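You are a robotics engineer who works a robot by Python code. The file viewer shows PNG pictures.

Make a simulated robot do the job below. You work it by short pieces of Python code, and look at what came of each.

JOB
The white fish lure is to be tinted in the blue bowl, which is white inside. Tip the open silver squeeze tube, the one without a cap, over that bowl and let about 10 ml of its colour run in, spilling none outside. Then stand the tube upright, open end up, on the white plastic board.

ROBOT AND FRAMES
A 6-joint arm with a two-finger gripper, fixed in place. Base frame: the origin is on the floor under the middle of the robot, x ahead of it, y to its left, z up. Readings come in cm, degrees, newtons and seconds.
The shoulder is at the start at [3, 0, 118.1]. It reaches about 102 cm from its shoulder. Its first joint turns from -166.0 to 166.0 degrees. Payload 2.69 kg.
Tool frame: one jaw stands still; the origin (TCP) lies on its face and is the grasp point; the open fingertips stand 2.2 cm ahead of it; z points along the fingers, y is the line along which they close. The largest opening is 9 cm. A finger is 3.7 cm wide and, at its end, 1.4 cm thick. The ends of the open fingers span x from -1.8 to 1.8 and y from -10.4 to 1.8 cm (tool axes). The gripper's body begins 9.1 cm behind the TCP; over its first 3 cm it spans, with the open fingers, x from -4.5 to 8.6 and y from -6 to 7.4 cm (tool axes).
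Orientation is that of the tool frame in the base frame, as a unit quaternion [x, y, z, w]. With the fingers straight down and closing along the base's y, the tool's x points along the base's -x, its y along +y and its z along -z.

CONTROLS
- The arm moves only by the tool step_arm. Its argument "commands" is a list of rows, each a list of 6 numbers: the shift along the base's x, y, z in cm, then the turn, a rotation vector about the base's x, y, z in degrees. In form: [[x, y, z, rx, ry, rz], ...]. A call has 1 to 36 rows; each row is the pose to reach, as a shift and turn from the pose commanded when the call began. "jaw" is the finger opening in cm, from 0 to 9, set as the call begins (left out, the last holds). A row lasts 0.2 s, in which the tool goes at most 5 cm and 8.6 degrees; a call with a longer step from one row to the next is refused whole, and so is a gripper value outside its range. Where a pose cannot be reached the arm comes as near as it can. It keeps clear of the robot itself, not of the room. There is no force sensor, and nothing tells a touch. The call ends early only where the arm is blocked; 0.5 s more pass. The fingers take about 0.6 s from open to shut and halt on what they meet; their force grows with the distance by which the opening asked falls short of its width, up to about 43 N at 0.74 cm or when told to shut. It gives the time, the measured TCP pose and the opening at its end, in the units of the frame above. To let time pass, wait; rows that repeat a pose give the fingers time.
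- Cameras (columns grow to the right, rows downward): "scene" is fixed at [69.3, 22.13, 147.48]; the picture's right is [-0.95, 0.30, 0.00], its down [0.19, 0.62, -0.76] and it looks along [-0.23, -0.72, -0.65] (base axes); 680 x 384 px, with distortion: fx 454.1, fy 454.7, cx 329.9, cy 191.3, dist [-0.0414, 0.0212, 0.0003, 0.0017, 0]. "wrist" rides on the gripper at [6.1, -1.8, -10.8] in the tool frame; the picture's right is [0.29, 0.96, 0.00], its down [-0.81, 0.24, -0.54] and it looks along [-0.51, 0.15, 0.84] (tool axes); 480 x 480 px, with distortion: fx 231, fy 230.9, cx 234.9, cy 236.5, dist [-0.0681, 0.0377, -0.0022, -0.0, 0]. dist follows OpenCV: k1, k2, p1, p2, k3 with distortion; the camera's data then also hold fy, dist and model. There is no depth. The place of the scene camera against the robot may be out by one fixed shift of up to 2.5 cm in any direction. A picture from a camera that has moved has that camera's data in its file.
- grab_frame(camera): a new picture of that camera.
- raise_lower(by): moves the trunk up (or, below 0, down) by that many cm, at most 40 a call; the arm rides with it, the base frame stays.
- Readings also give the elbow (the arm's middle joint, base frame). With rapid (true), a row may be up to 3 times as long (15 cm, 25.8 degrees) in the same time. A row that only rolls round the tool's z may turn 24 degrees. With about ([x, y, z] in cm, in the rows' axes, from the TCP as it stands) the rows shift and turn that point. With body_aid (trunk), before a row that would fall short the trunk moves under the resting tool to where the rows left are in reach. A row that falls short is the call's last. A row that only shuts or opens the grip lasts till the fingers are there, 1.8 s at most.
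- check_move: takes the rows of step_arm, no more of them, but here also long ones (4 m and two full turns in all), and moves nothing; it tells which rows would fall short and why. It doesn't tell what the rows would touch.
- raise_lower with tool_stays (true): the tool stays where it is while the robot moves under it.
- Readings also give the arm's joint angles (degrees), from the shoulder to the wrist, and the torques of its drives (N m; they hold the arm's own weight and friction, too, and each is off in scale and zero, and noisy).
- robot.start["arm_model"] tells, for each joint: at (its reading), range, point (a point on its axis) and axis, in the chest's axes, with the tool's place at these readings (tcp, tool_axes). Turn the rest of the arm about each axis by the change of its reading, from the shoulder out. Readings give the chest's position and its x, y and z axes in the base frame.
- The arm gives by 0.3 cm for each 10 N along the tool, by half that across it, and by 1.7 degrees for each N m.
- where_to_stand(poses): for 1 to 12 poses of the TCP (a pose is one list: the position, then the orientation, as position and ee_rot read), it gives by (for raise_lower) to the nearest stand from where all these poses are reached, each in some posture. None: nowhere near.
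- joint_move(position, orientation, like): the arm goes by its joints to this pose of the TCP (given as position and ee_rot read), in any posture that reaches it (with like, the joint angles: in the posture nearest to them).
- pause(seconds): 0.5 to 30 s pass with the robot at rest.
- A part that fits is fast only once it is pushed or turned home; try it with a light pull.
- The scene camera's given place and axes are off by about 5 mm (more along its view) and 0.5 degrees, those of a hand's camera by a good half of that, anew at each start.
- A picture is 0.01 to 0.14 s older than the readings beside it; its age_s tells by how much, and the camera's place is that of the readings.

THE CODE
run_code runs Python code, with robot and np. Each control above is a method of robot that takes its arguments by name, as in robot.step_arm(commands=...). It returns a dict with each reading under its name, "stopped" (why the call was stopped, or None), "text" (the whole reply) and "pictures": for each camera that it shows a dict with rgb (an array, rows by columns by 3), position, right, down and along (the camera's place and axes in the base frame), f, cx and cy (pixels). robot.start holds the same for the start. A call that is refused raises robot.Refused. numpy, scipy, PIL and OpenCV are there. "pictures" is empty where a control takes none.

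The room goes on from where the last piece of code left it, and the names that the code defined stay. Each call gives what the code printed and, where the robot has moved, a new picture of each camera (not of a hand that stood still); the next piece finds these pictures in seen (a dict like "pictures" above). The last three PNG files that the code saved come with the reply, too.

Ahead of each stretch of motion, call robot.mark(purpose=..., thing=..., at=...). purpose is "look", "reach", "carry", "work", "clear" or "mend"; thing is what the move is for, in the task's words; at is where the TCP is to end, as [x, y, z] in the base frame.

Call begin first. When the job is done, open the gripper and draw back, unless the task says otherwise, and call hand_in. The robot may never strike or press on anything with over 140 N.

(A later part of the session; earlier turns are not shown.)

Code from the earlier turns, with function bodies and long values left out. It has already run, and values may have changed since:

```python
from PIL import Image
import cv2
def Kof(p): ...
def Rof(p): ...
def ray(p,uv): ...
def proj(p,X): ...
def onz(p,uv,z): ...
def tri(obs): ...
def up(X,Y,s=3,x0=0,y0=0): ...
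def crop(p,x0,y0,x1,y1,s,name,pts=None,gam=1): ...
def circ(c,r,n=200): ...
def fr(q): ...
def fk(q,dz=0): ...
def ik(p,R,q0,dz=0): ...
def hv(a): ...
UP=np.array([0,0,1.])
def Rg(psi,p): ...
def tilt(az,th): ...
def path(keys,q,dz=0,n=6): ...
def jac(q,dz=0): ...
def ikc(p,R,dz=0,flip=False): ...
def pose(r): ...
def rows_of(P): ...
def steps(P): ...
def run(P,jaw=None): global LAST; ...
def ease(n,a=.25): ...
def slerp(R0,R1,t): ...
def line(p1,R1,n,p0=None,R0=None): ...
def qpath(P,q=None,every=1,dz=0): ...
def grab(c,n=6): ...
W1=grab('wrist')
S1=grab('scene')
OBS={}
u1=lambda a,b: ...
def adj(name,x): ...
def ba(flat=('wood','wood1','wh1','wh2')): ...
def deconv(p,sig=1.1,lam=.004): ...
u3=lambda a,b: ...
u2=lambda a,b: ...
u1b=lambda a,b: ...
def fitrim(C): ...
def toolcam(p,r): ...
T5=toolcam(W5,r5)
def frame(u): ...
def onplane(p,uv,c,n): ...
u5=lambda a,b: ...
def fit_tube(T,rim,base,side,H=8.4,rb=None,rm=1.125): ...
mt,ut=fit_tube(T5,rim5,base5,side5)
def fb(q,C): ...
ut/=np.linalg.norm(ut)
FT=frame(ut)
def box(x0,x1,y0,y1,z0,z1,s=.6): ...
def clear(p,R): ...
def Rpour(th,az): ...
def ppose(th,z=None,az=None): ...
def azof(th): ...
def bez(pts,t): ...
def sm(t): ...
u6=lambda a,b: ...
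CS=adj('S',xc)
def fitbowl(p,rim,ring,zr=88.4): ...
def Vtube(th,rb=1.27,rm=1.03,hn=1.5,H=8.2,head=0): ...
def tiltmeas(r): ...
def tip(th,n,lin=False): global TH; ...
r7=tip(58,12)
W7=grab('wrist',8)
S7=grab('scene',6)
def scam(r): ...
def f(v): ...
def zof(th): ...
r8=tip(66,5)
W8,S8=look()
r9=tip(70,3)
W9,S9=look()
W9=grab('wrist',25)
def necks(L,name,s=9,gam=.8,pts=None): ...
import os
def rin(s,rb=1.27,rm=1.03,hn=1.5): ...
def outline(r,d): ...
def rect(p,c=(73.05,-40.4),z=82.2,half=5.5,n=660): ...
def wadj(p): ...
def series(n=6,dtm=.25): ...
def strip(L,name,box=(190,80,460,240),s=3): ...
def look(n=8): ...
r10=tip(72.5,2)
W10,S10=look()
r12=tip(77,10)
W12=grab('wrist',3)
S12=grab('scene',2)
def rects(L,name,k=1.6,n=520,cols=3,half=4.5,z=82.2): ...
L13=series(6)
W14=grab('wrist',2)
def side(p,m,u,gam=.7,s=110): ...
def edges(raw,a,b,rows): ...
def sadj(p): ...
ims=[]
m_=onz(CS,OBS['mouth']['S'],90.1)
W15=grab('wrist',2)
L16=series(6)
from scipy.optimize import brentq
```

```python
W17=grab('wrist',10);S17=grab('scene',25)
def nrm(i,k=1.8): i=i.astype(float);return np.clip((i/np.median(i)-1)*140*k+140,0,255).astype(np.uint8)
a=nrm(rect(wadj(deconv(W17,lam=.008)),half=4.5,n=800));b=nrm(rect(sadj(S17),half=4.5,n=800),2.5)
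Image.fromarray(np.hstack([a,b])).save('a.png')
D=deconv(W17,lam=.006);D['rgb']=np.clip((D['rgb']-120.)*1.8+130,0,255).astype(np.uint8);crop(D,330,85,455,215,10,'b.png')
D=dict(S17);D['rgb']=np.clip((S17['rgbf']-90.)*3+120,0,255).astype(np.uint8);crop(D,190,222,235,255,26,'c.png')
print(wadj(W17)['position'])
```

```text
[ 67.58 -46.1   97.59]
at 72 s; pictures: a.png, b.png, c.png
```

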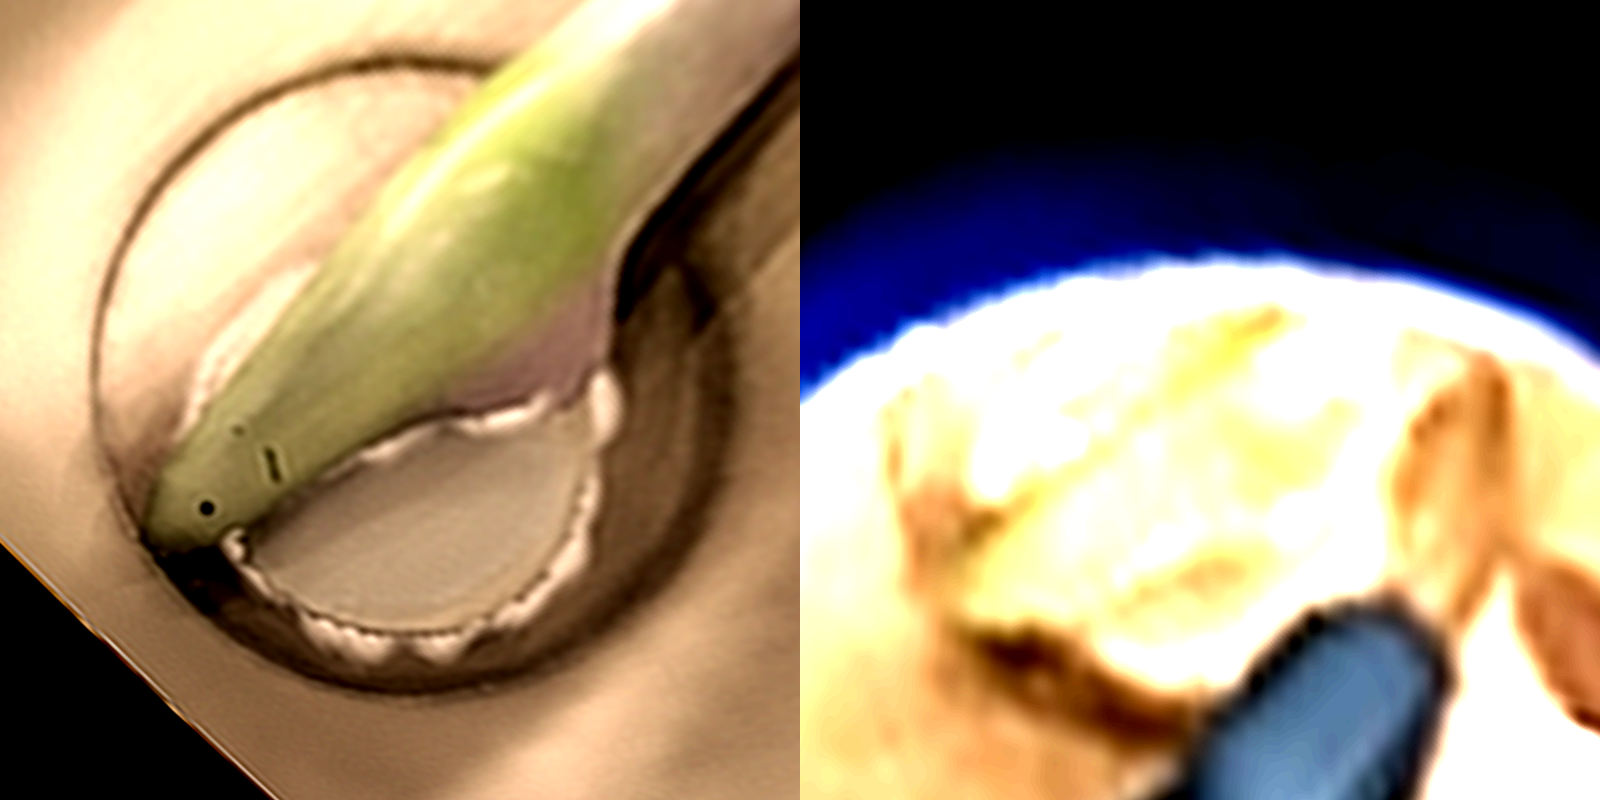

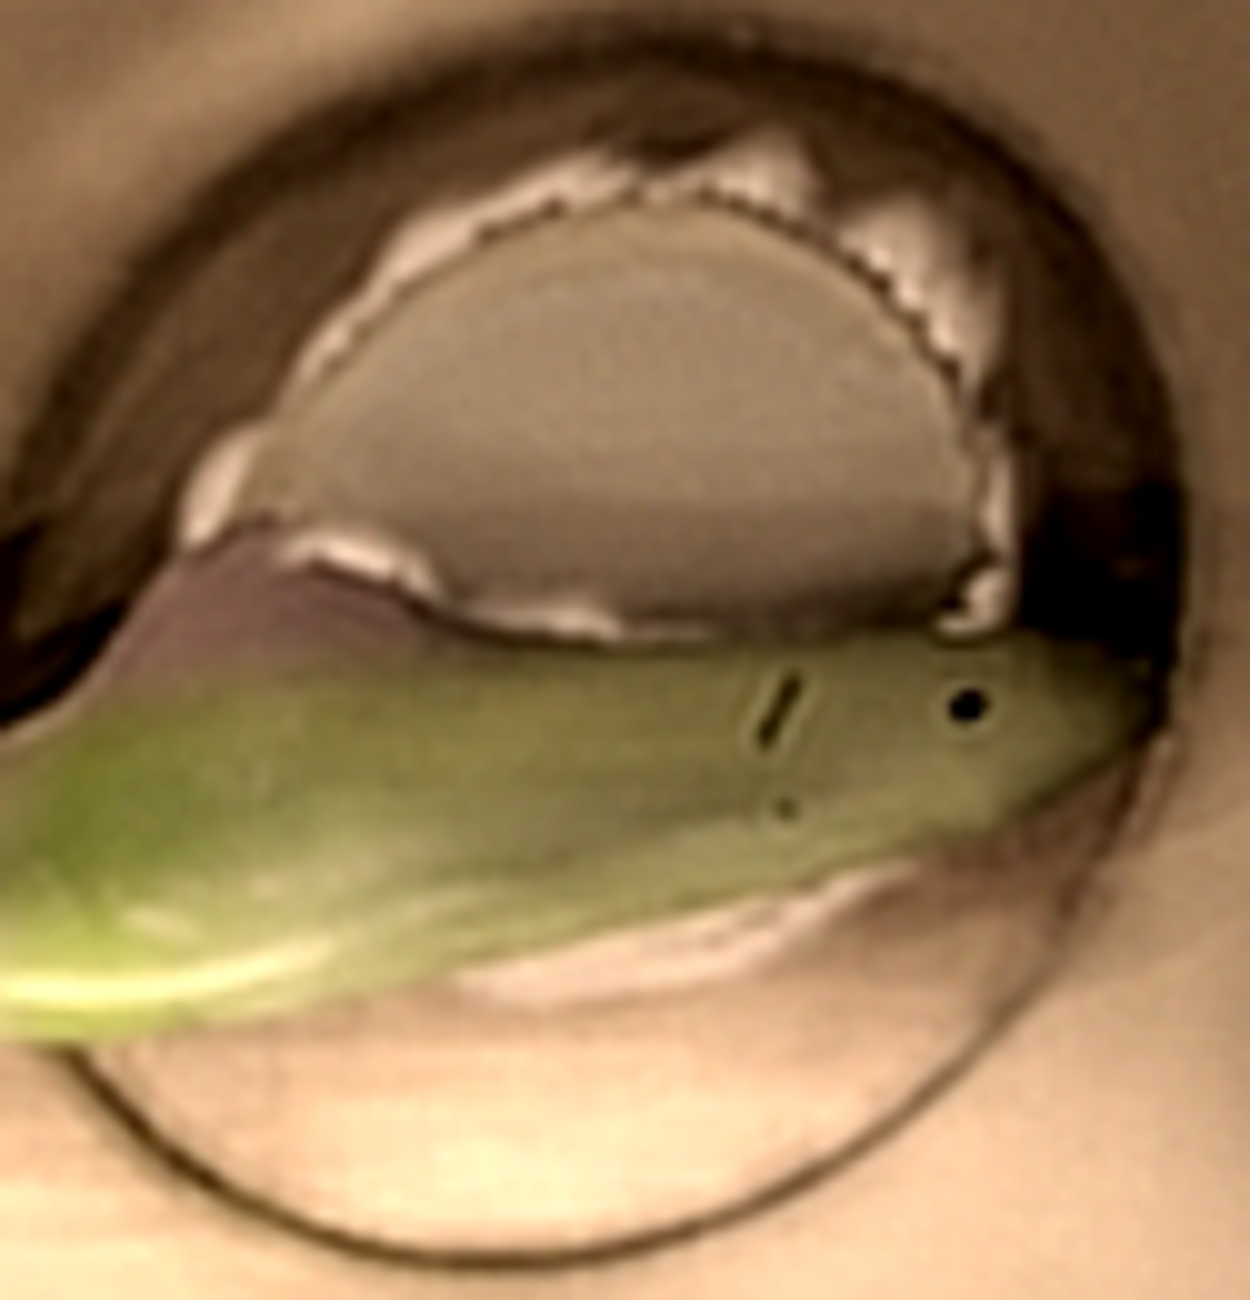

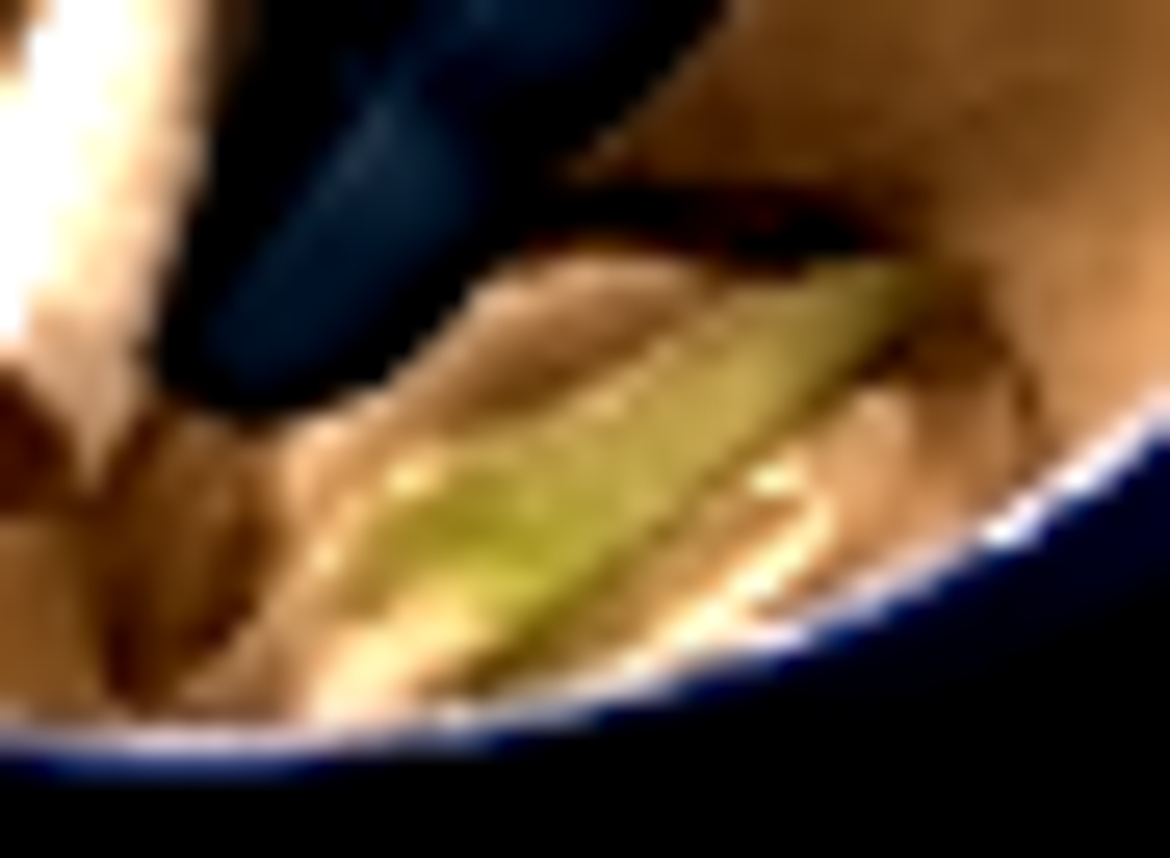

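```python
def srect(p,z=82.4):
    i=rect(sadj(p),half=4.5,n=800,z=z).astype(float);m=np.median(i[350:650,150:550]);return np.clip((i/m-1)*330+140,0,255).astype(np.uint8)
def grid(i):
    i=i.copy()
    for gx in range(-4,5):
        for gy in range(-4,5): cv2.circle(i,(int((gx+4.5)/9*799),int((gy+4.5)/9*799)),2,(0,255,255),-1)
    return i
Image.fromarray(np.vstack([np.hstack([grid(a),grid(srect(S17))]),np.hstack([grid(srect(S9)),grid(srect(S12))])])).save('a.png')
```

```text
at 72 s; pictures: a.png
```

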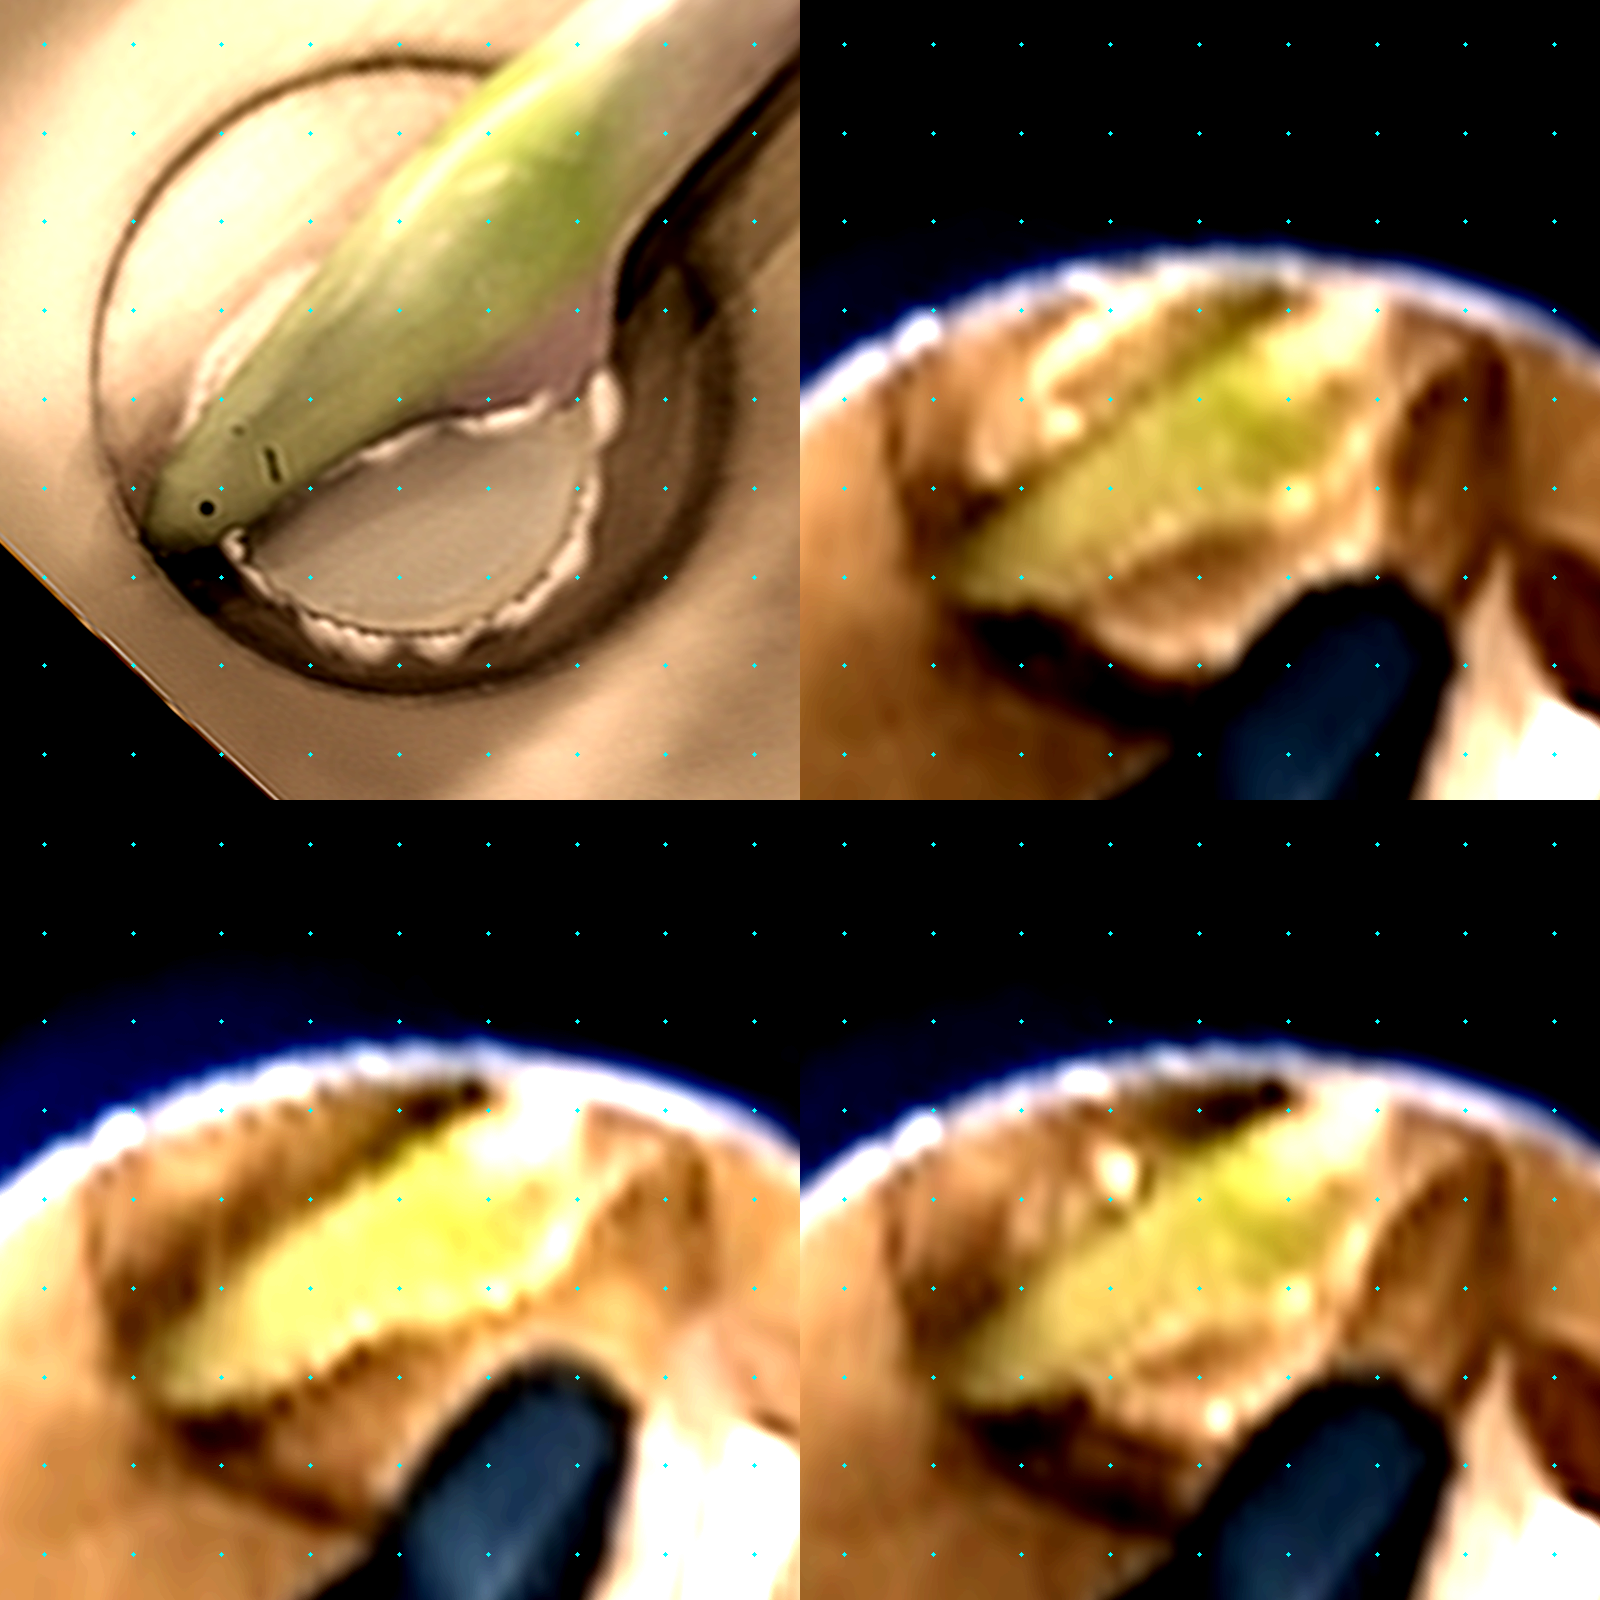

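```python
r18=tip(79.8,5)
L=[grab('wrist',1)]
for i in range(3):
    rp=robot.pause(seconds=3.5);L.append(grab('wrist',1));print(rp['t'],round(tiltmeas(rp),2))
rects([W17]+L,'a.png');strip([(i,p) for i,p in enumerate(L)],'c.png',box=(190,70,480,240))
L18=L
```

```text
t 75.5 stopped None pos [ 73.63 -36.68  91.81] err [0.07 0.07 0.15] [0.28 0.21 0.14] grip 2.25 q [40.6, 68.8, 0.0, 68.0, 84.3, 49.7, 162.6]
tilt 79.96 lip [ 72.66 -41.12  92.4 ]
79.0 79.96
82.5 79.96
86.0 79.96
at 86 s; pictures: scene, wrist, a.png, c.png
```

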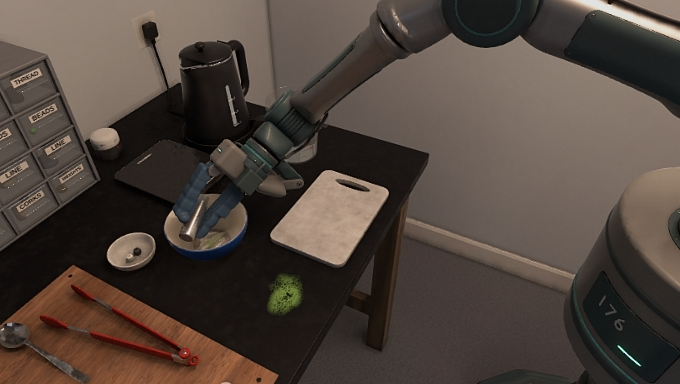

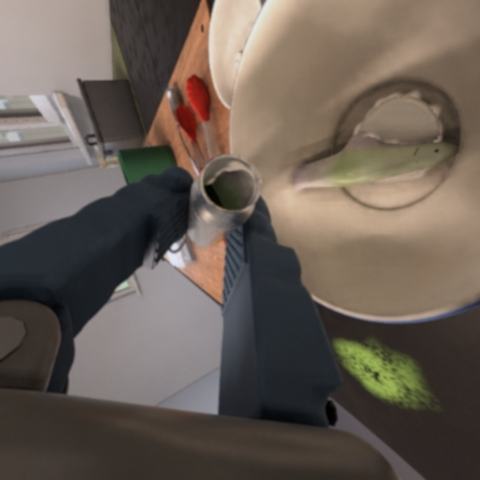

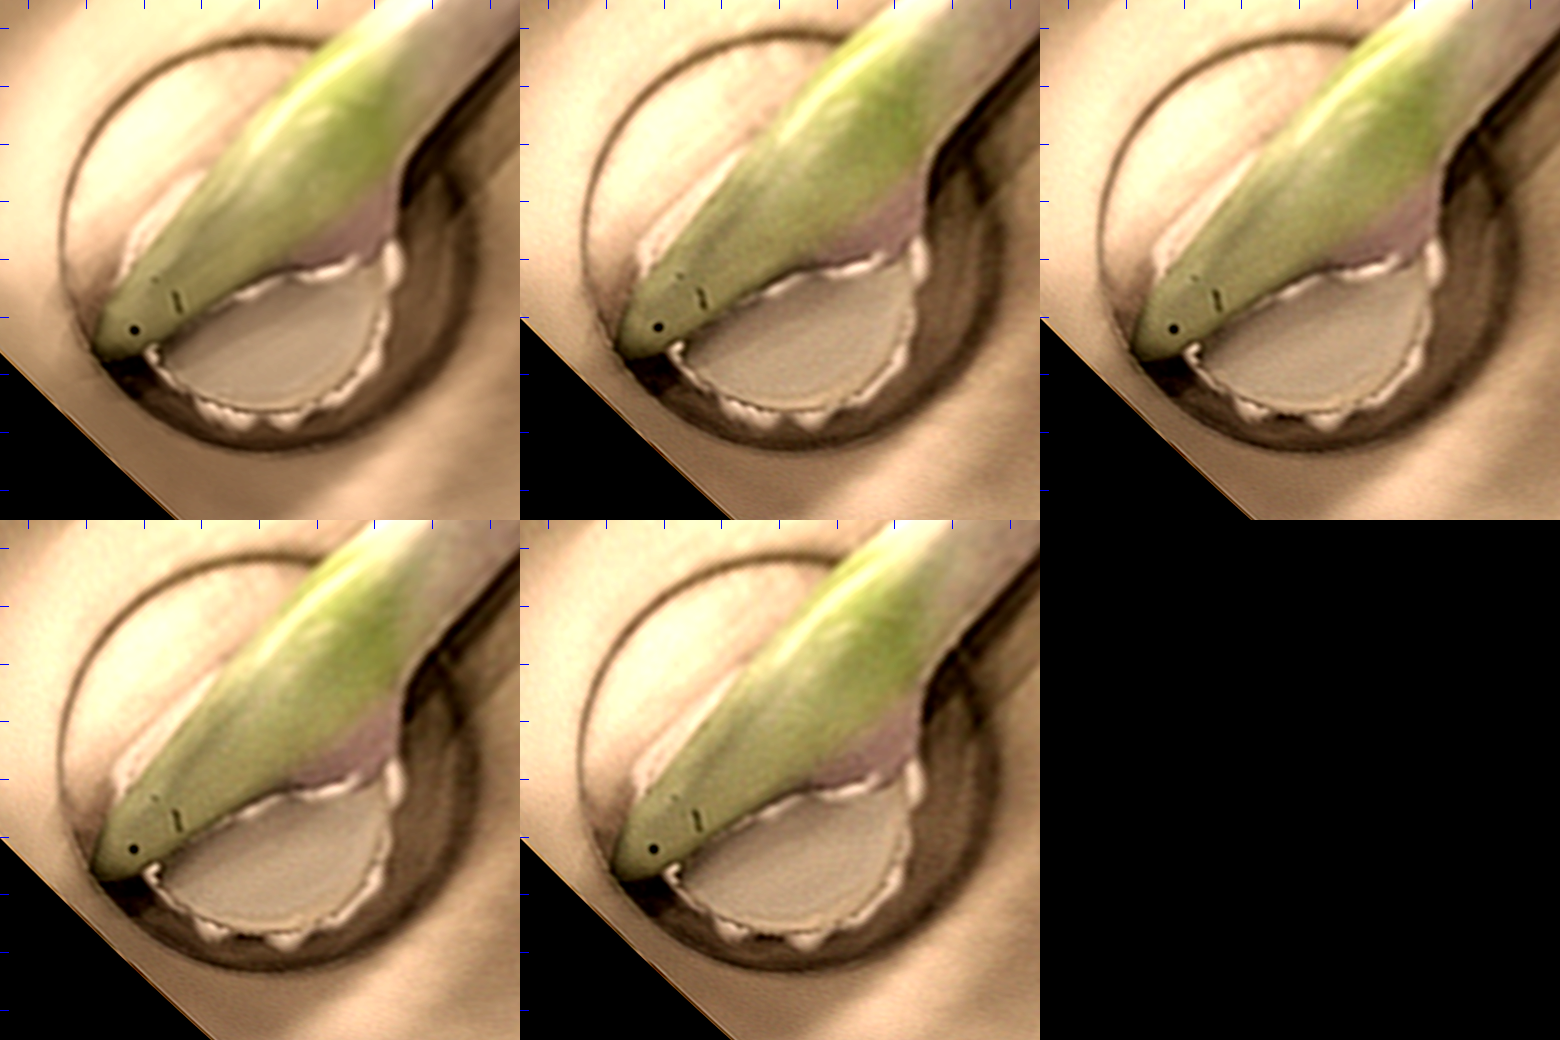

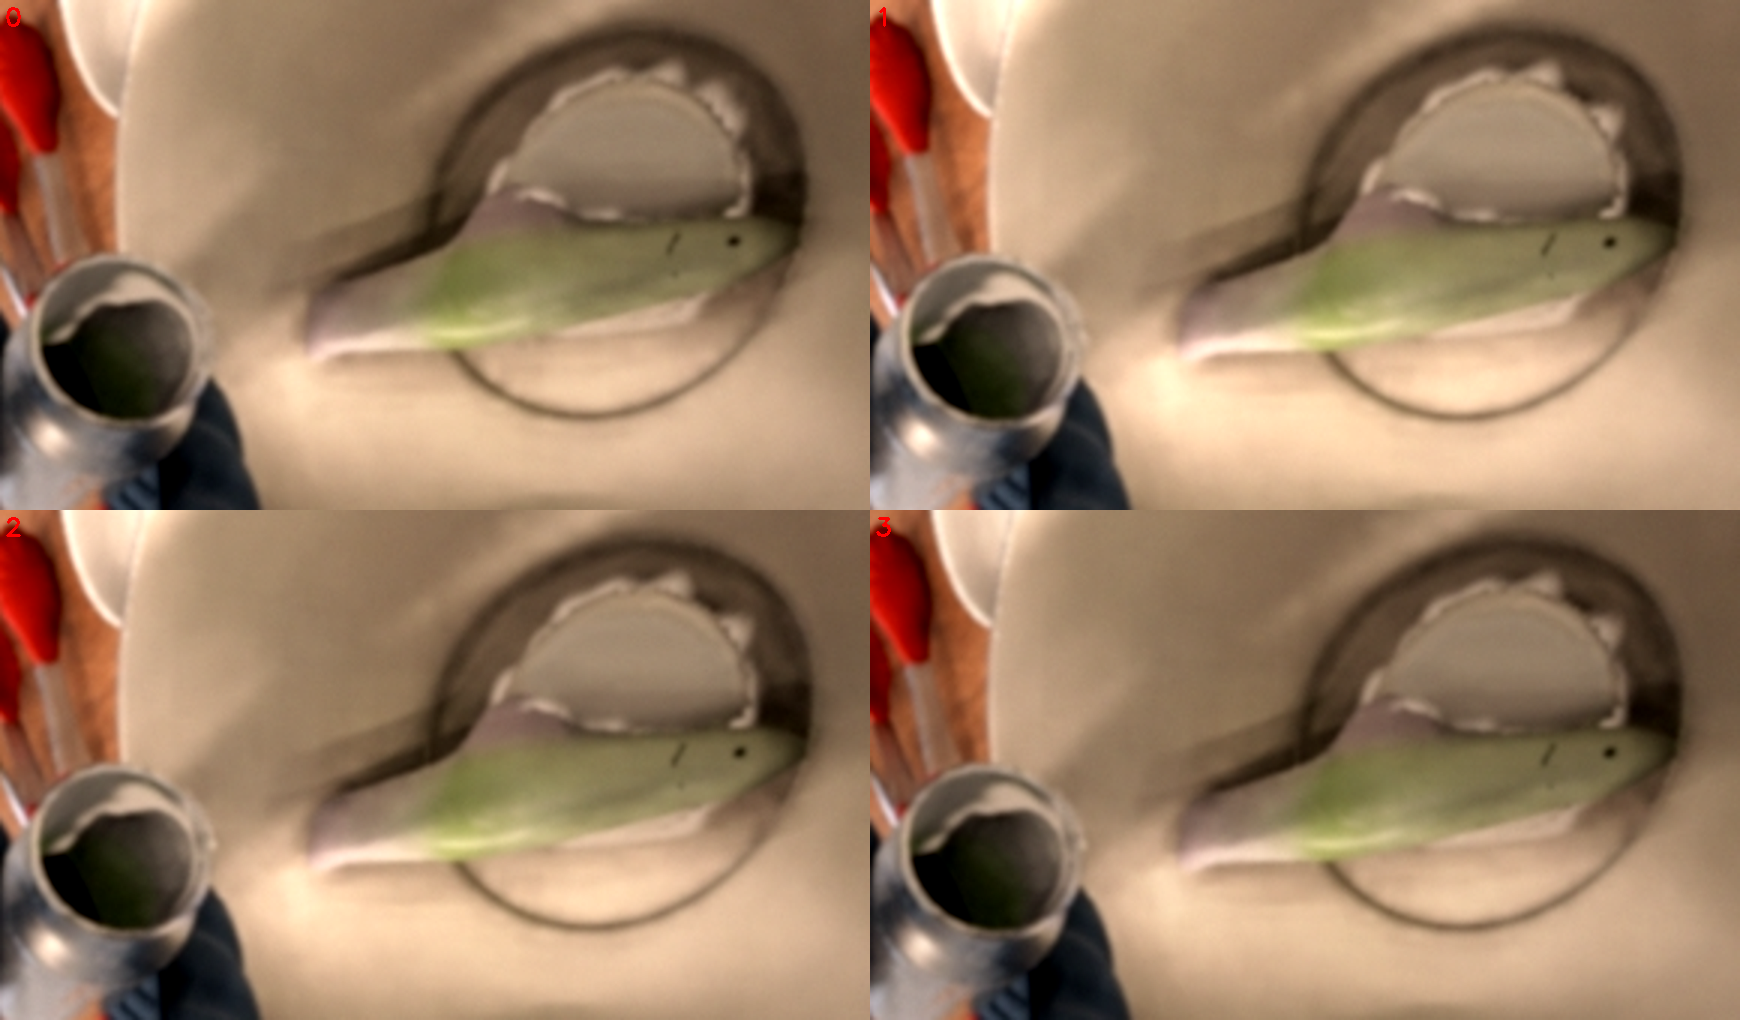

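```python
W19=grab('wrist',16);S19=grab('scene',8)
necks([W9,W10,W12,grab('wrist',1)|{'rgbf':np.mean([p['rgb'] for t,p in L13],0)},W17,W19],'_n.png',s=7);os.remove('_t.png');os.rename('_n.png','n.png')
crop(deconv(W19,lam=.005),180,145,280,260,11,'a.png',gam=.7,pts=np.vstack([proj(T5,[mt-d*ut+rr*FT@hv(a) for a in range(0,360,12)]) for d,rr in((0,1.125),(8.4,1.33))]))
pm,Rm=pose(rp)
ims=[side(sadj(p),pose(r)[0]+pose(r)[1]@mt,pose(r)[1]@ut)[0] for p,r in((S7,r7),(S9,r9),(S17,r12),(S19,rp))]
Image.fromarray(np.hstack(ims)).resize((1320,948)).save('b.png')
```

```text
at 86 s; pictures: n.png, a.png, b.png
```

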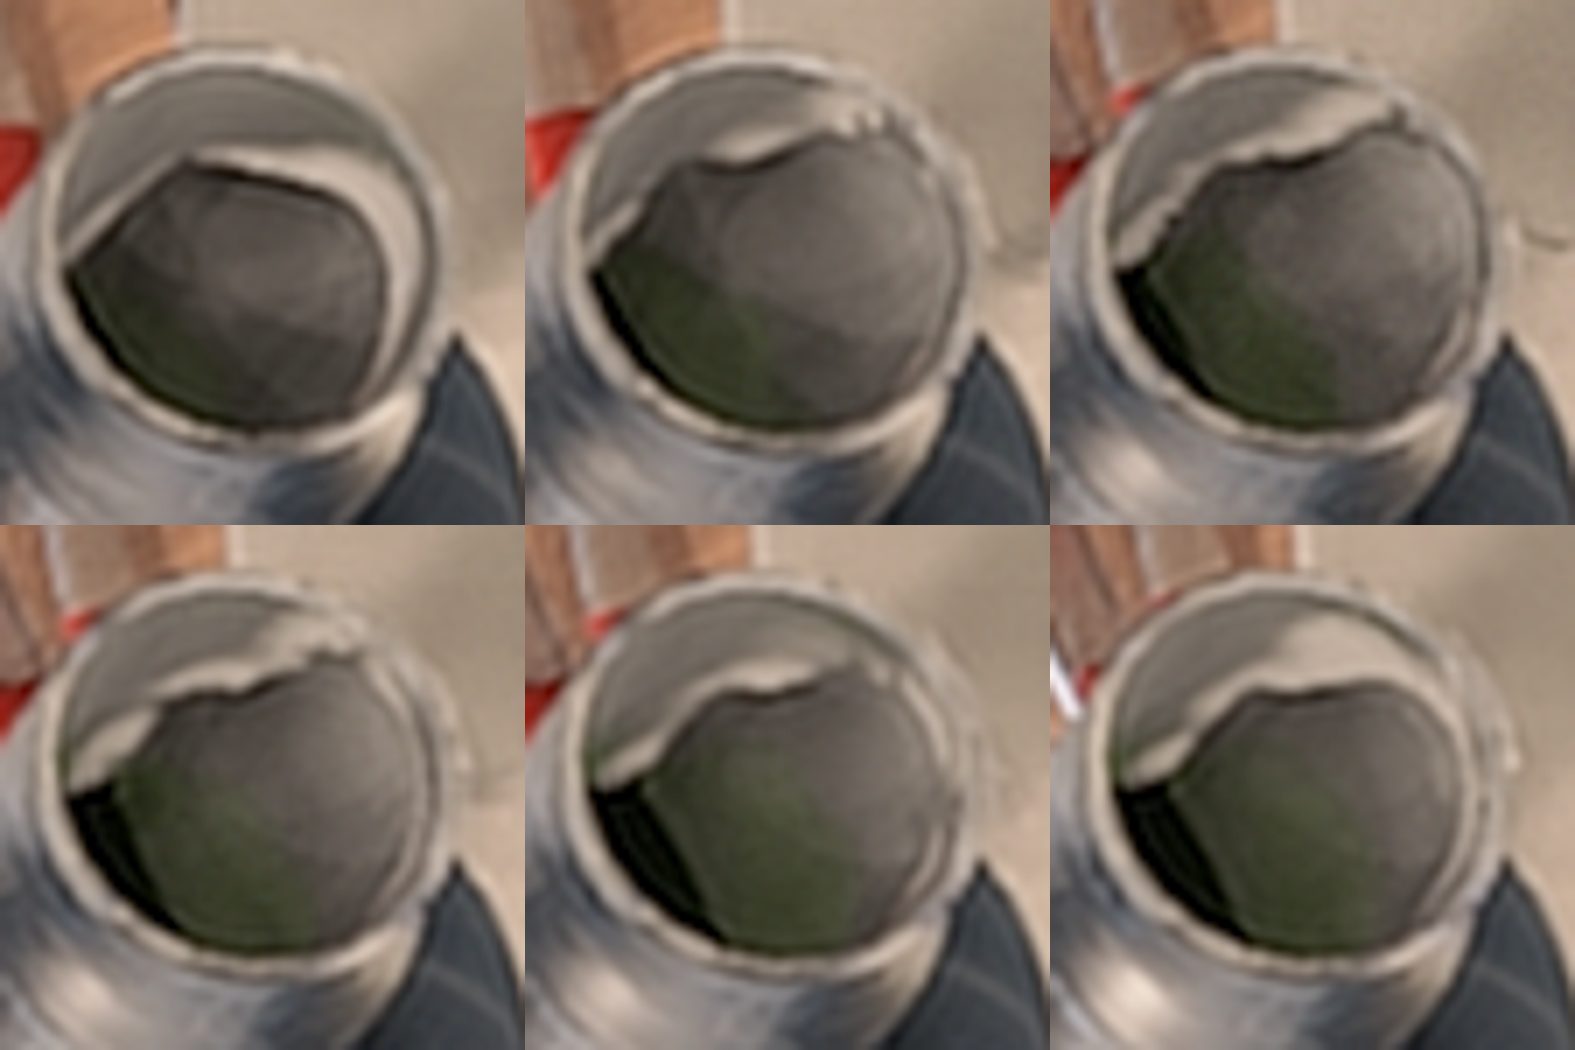

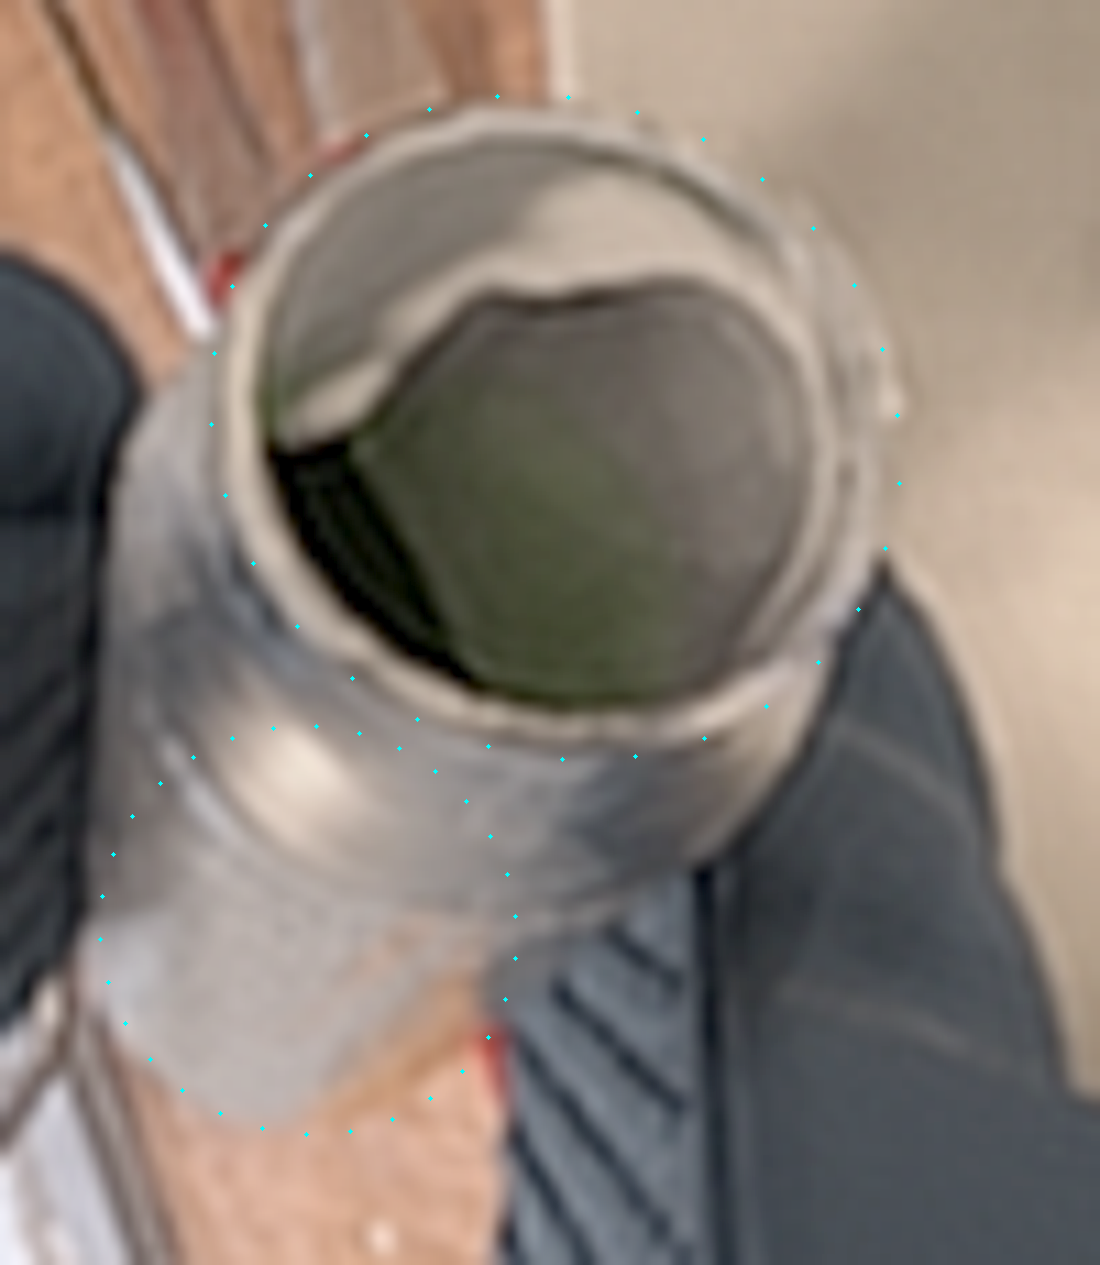

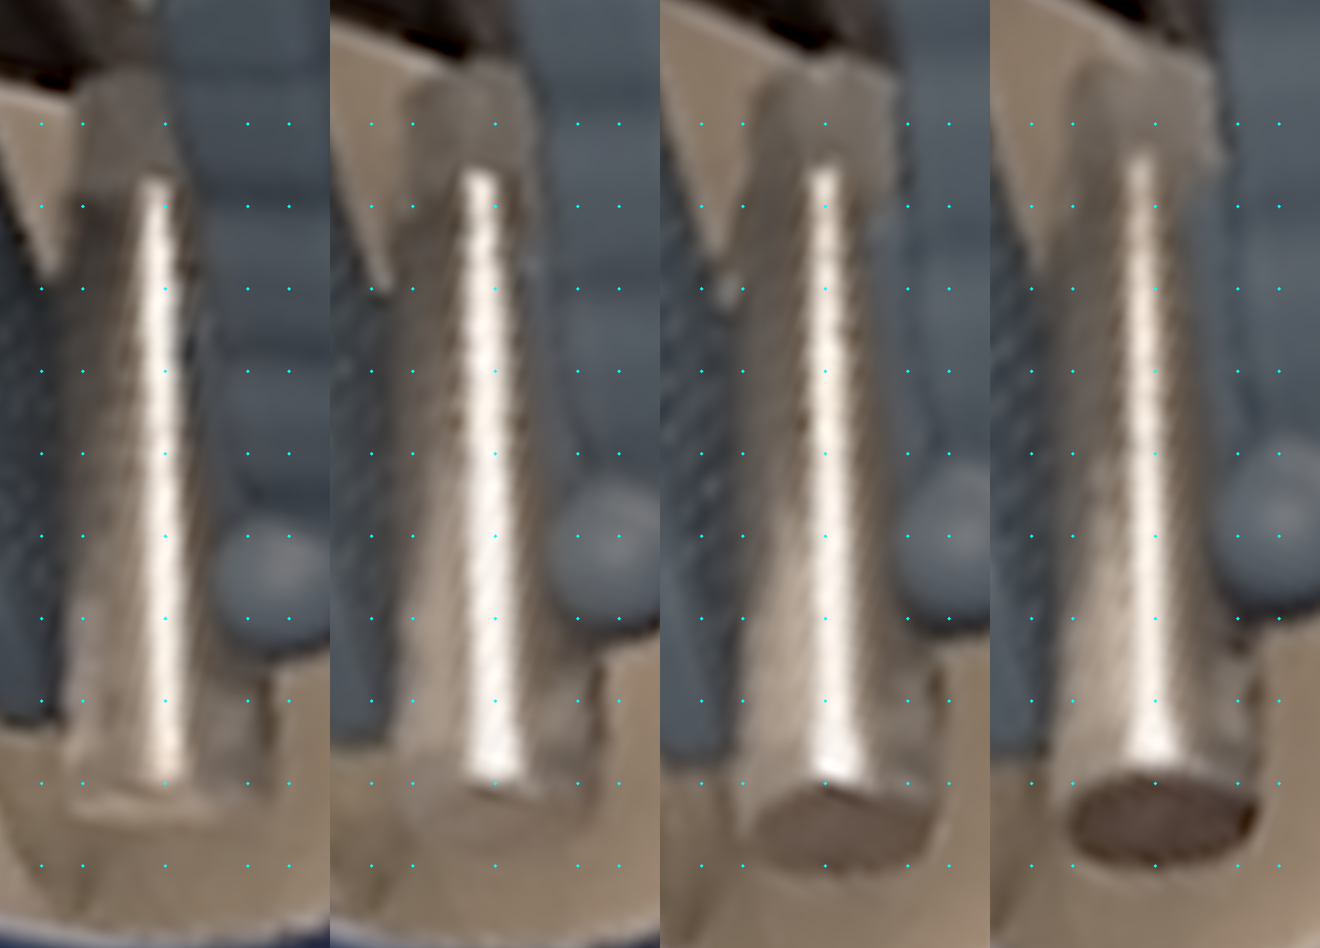

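```python
def rin(s,rb=1.22,rm=1.0,hn=1.5): return np.where(s<hn,rm+(rb-rm)*s/hn,rb)
def outl(r,head):
    n=pose(r)[1].T@UP;dd=-(n-(n@ut)*ut);dd/=np.linalg.norm(dd);c=mt+1.0*dd+head*n;out=[]
    for s in np.arange(0,8.4,.15):
        rr=float(rin(np.array(s)));x=((mt-s*ut-c)@n)/(-(dd@n))/rr
        if abs(x)<=1:
            for sg in(1,-1): out.append(mt-s*ut+rr*(x*dd+sg*np.sqrt(1-x*x)*np.cross(ut,dd)))
    return np.array(out)
ims=[]
for p,r in((W8,r8),(W9,r9),(W10,r10),(W12,r12),(W17,r12),(W19,rp)):
    crop(deconv(p,lam=.006),195,148,270,223,7,'_t.png',gam=.7);im=np.array(Image.open('_t.png'))
    for hd,col in((-.25,(255,0,0)),(0,(0,255,255)),(.25,(255,255,0))):
        for u,v in proj(T5,outl(r,hd)): cv2.circle(im,(int((u-195+.5)*7),int((v-148+.5)*7)),1,col,-1)
    ims.append(im)
os.remove('_t.png');Image.fromarray(np.vstack([np.hstack(ims[:3]),np.hstack(ims[3:])])).save('n.png')
```

```text
at 86 s; pictures: n.png
```

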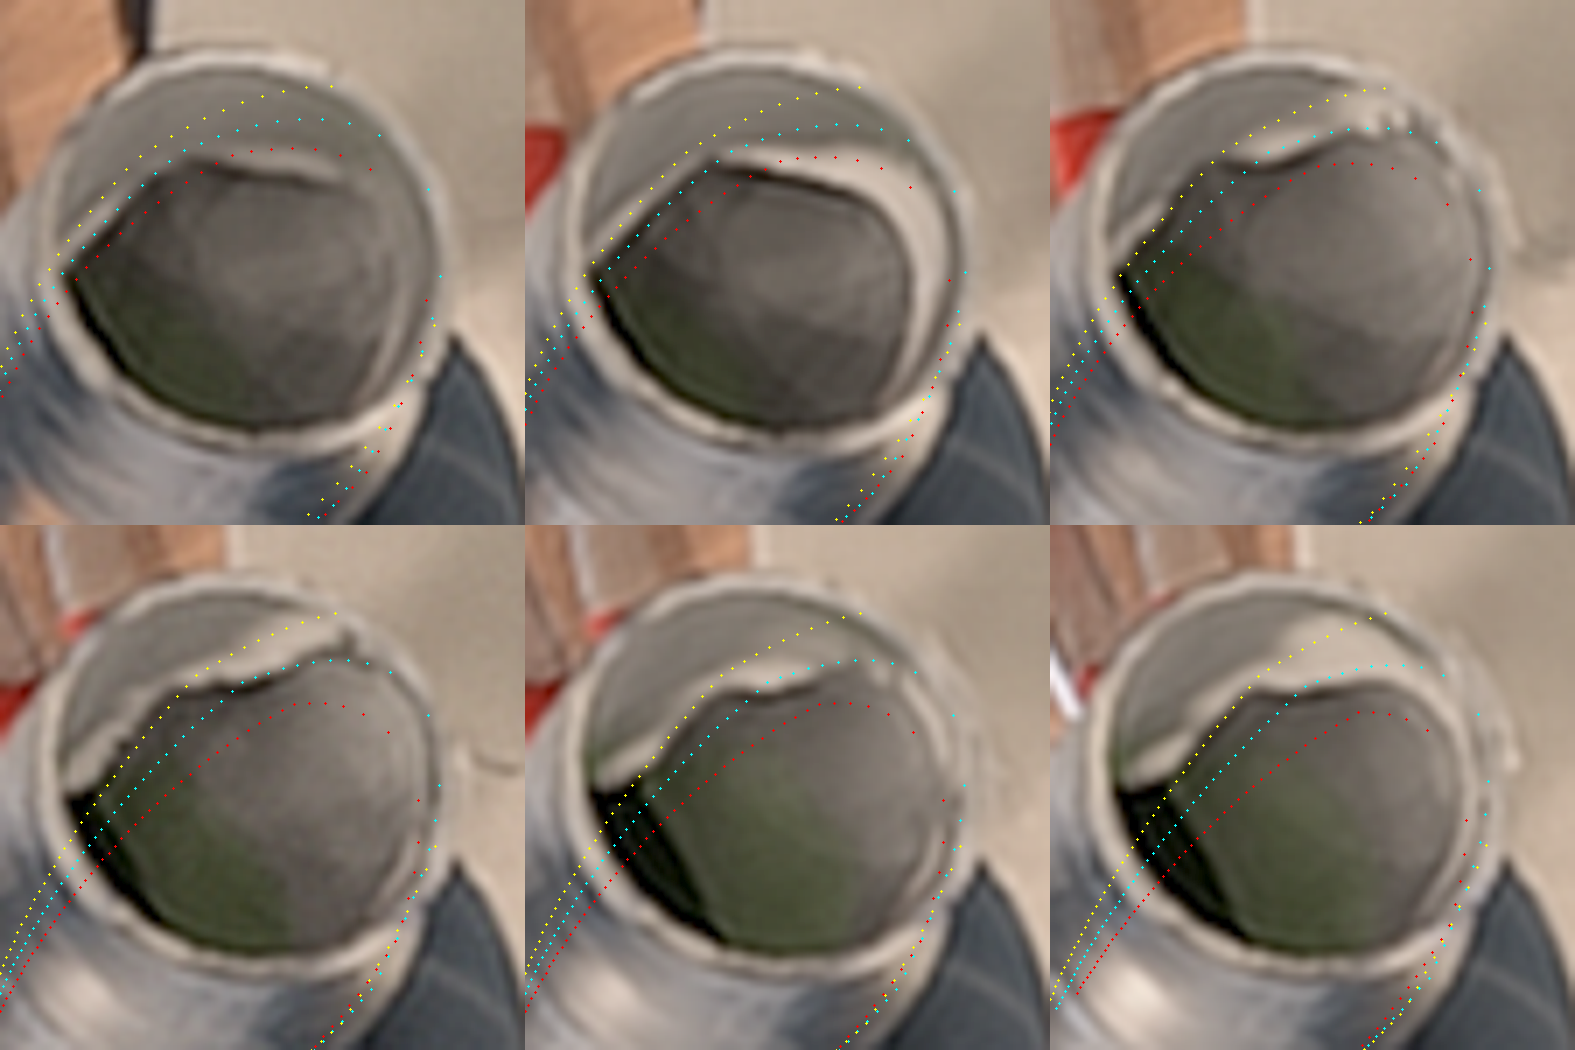

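```python
robot.mark(purpose='work',thing='open silver squeeze tube, tipped back over the blue bowl',at=[float(x) for x in ppose(25)[0]])
r20=tip(58,9)
L20=series(4);strip(L20,'c.png',box=(190,90,450,250))
W20=grab('wrist',12);S20=grab('scene',6)
def overlay_d(items,name,ds):
    ims=[]
    for p,r in items:
        crop(deconv(p,lam=.006),195,148,270,223,8,'_t.png',gam=.7);im=np.array(Image.open('_t.png'))
        for d,col in zip(ds,((255,0,0),(0,255,255),(255,255,0),(255,0,255),(0,255,0))):
            for u,v in proj(T5,outline(r,d)): cv2.circle(im,(int((u-195+.5)*8),int((v-148+.5)*8)),1,col,-1)
        ims.append(im)
    os.remove('_t.png');Image.fromarray(np.hstack(ims)).save(name)
overlay_d([(W7,r7),(W20,r20)],'n.png',(2.5,3.5,4.5,5.5))
rects([W19,W20],'a.png',cols=2,n=700)
```

```text
t 88.3 stopped None pos [ 73.4  -37.17  91.65] err [0.08 0.06 0.22] [0.27 0.19 0.05] grip 2.25 q [36.3, 62.5, 0.0, 73.0, 71.6, 31.1, 163.7]
tilt 58.15 lip [ 72.67 -41.13  93.83]
at 91 s; pictures: scene, wrist, c.png, n.png, a.png
```

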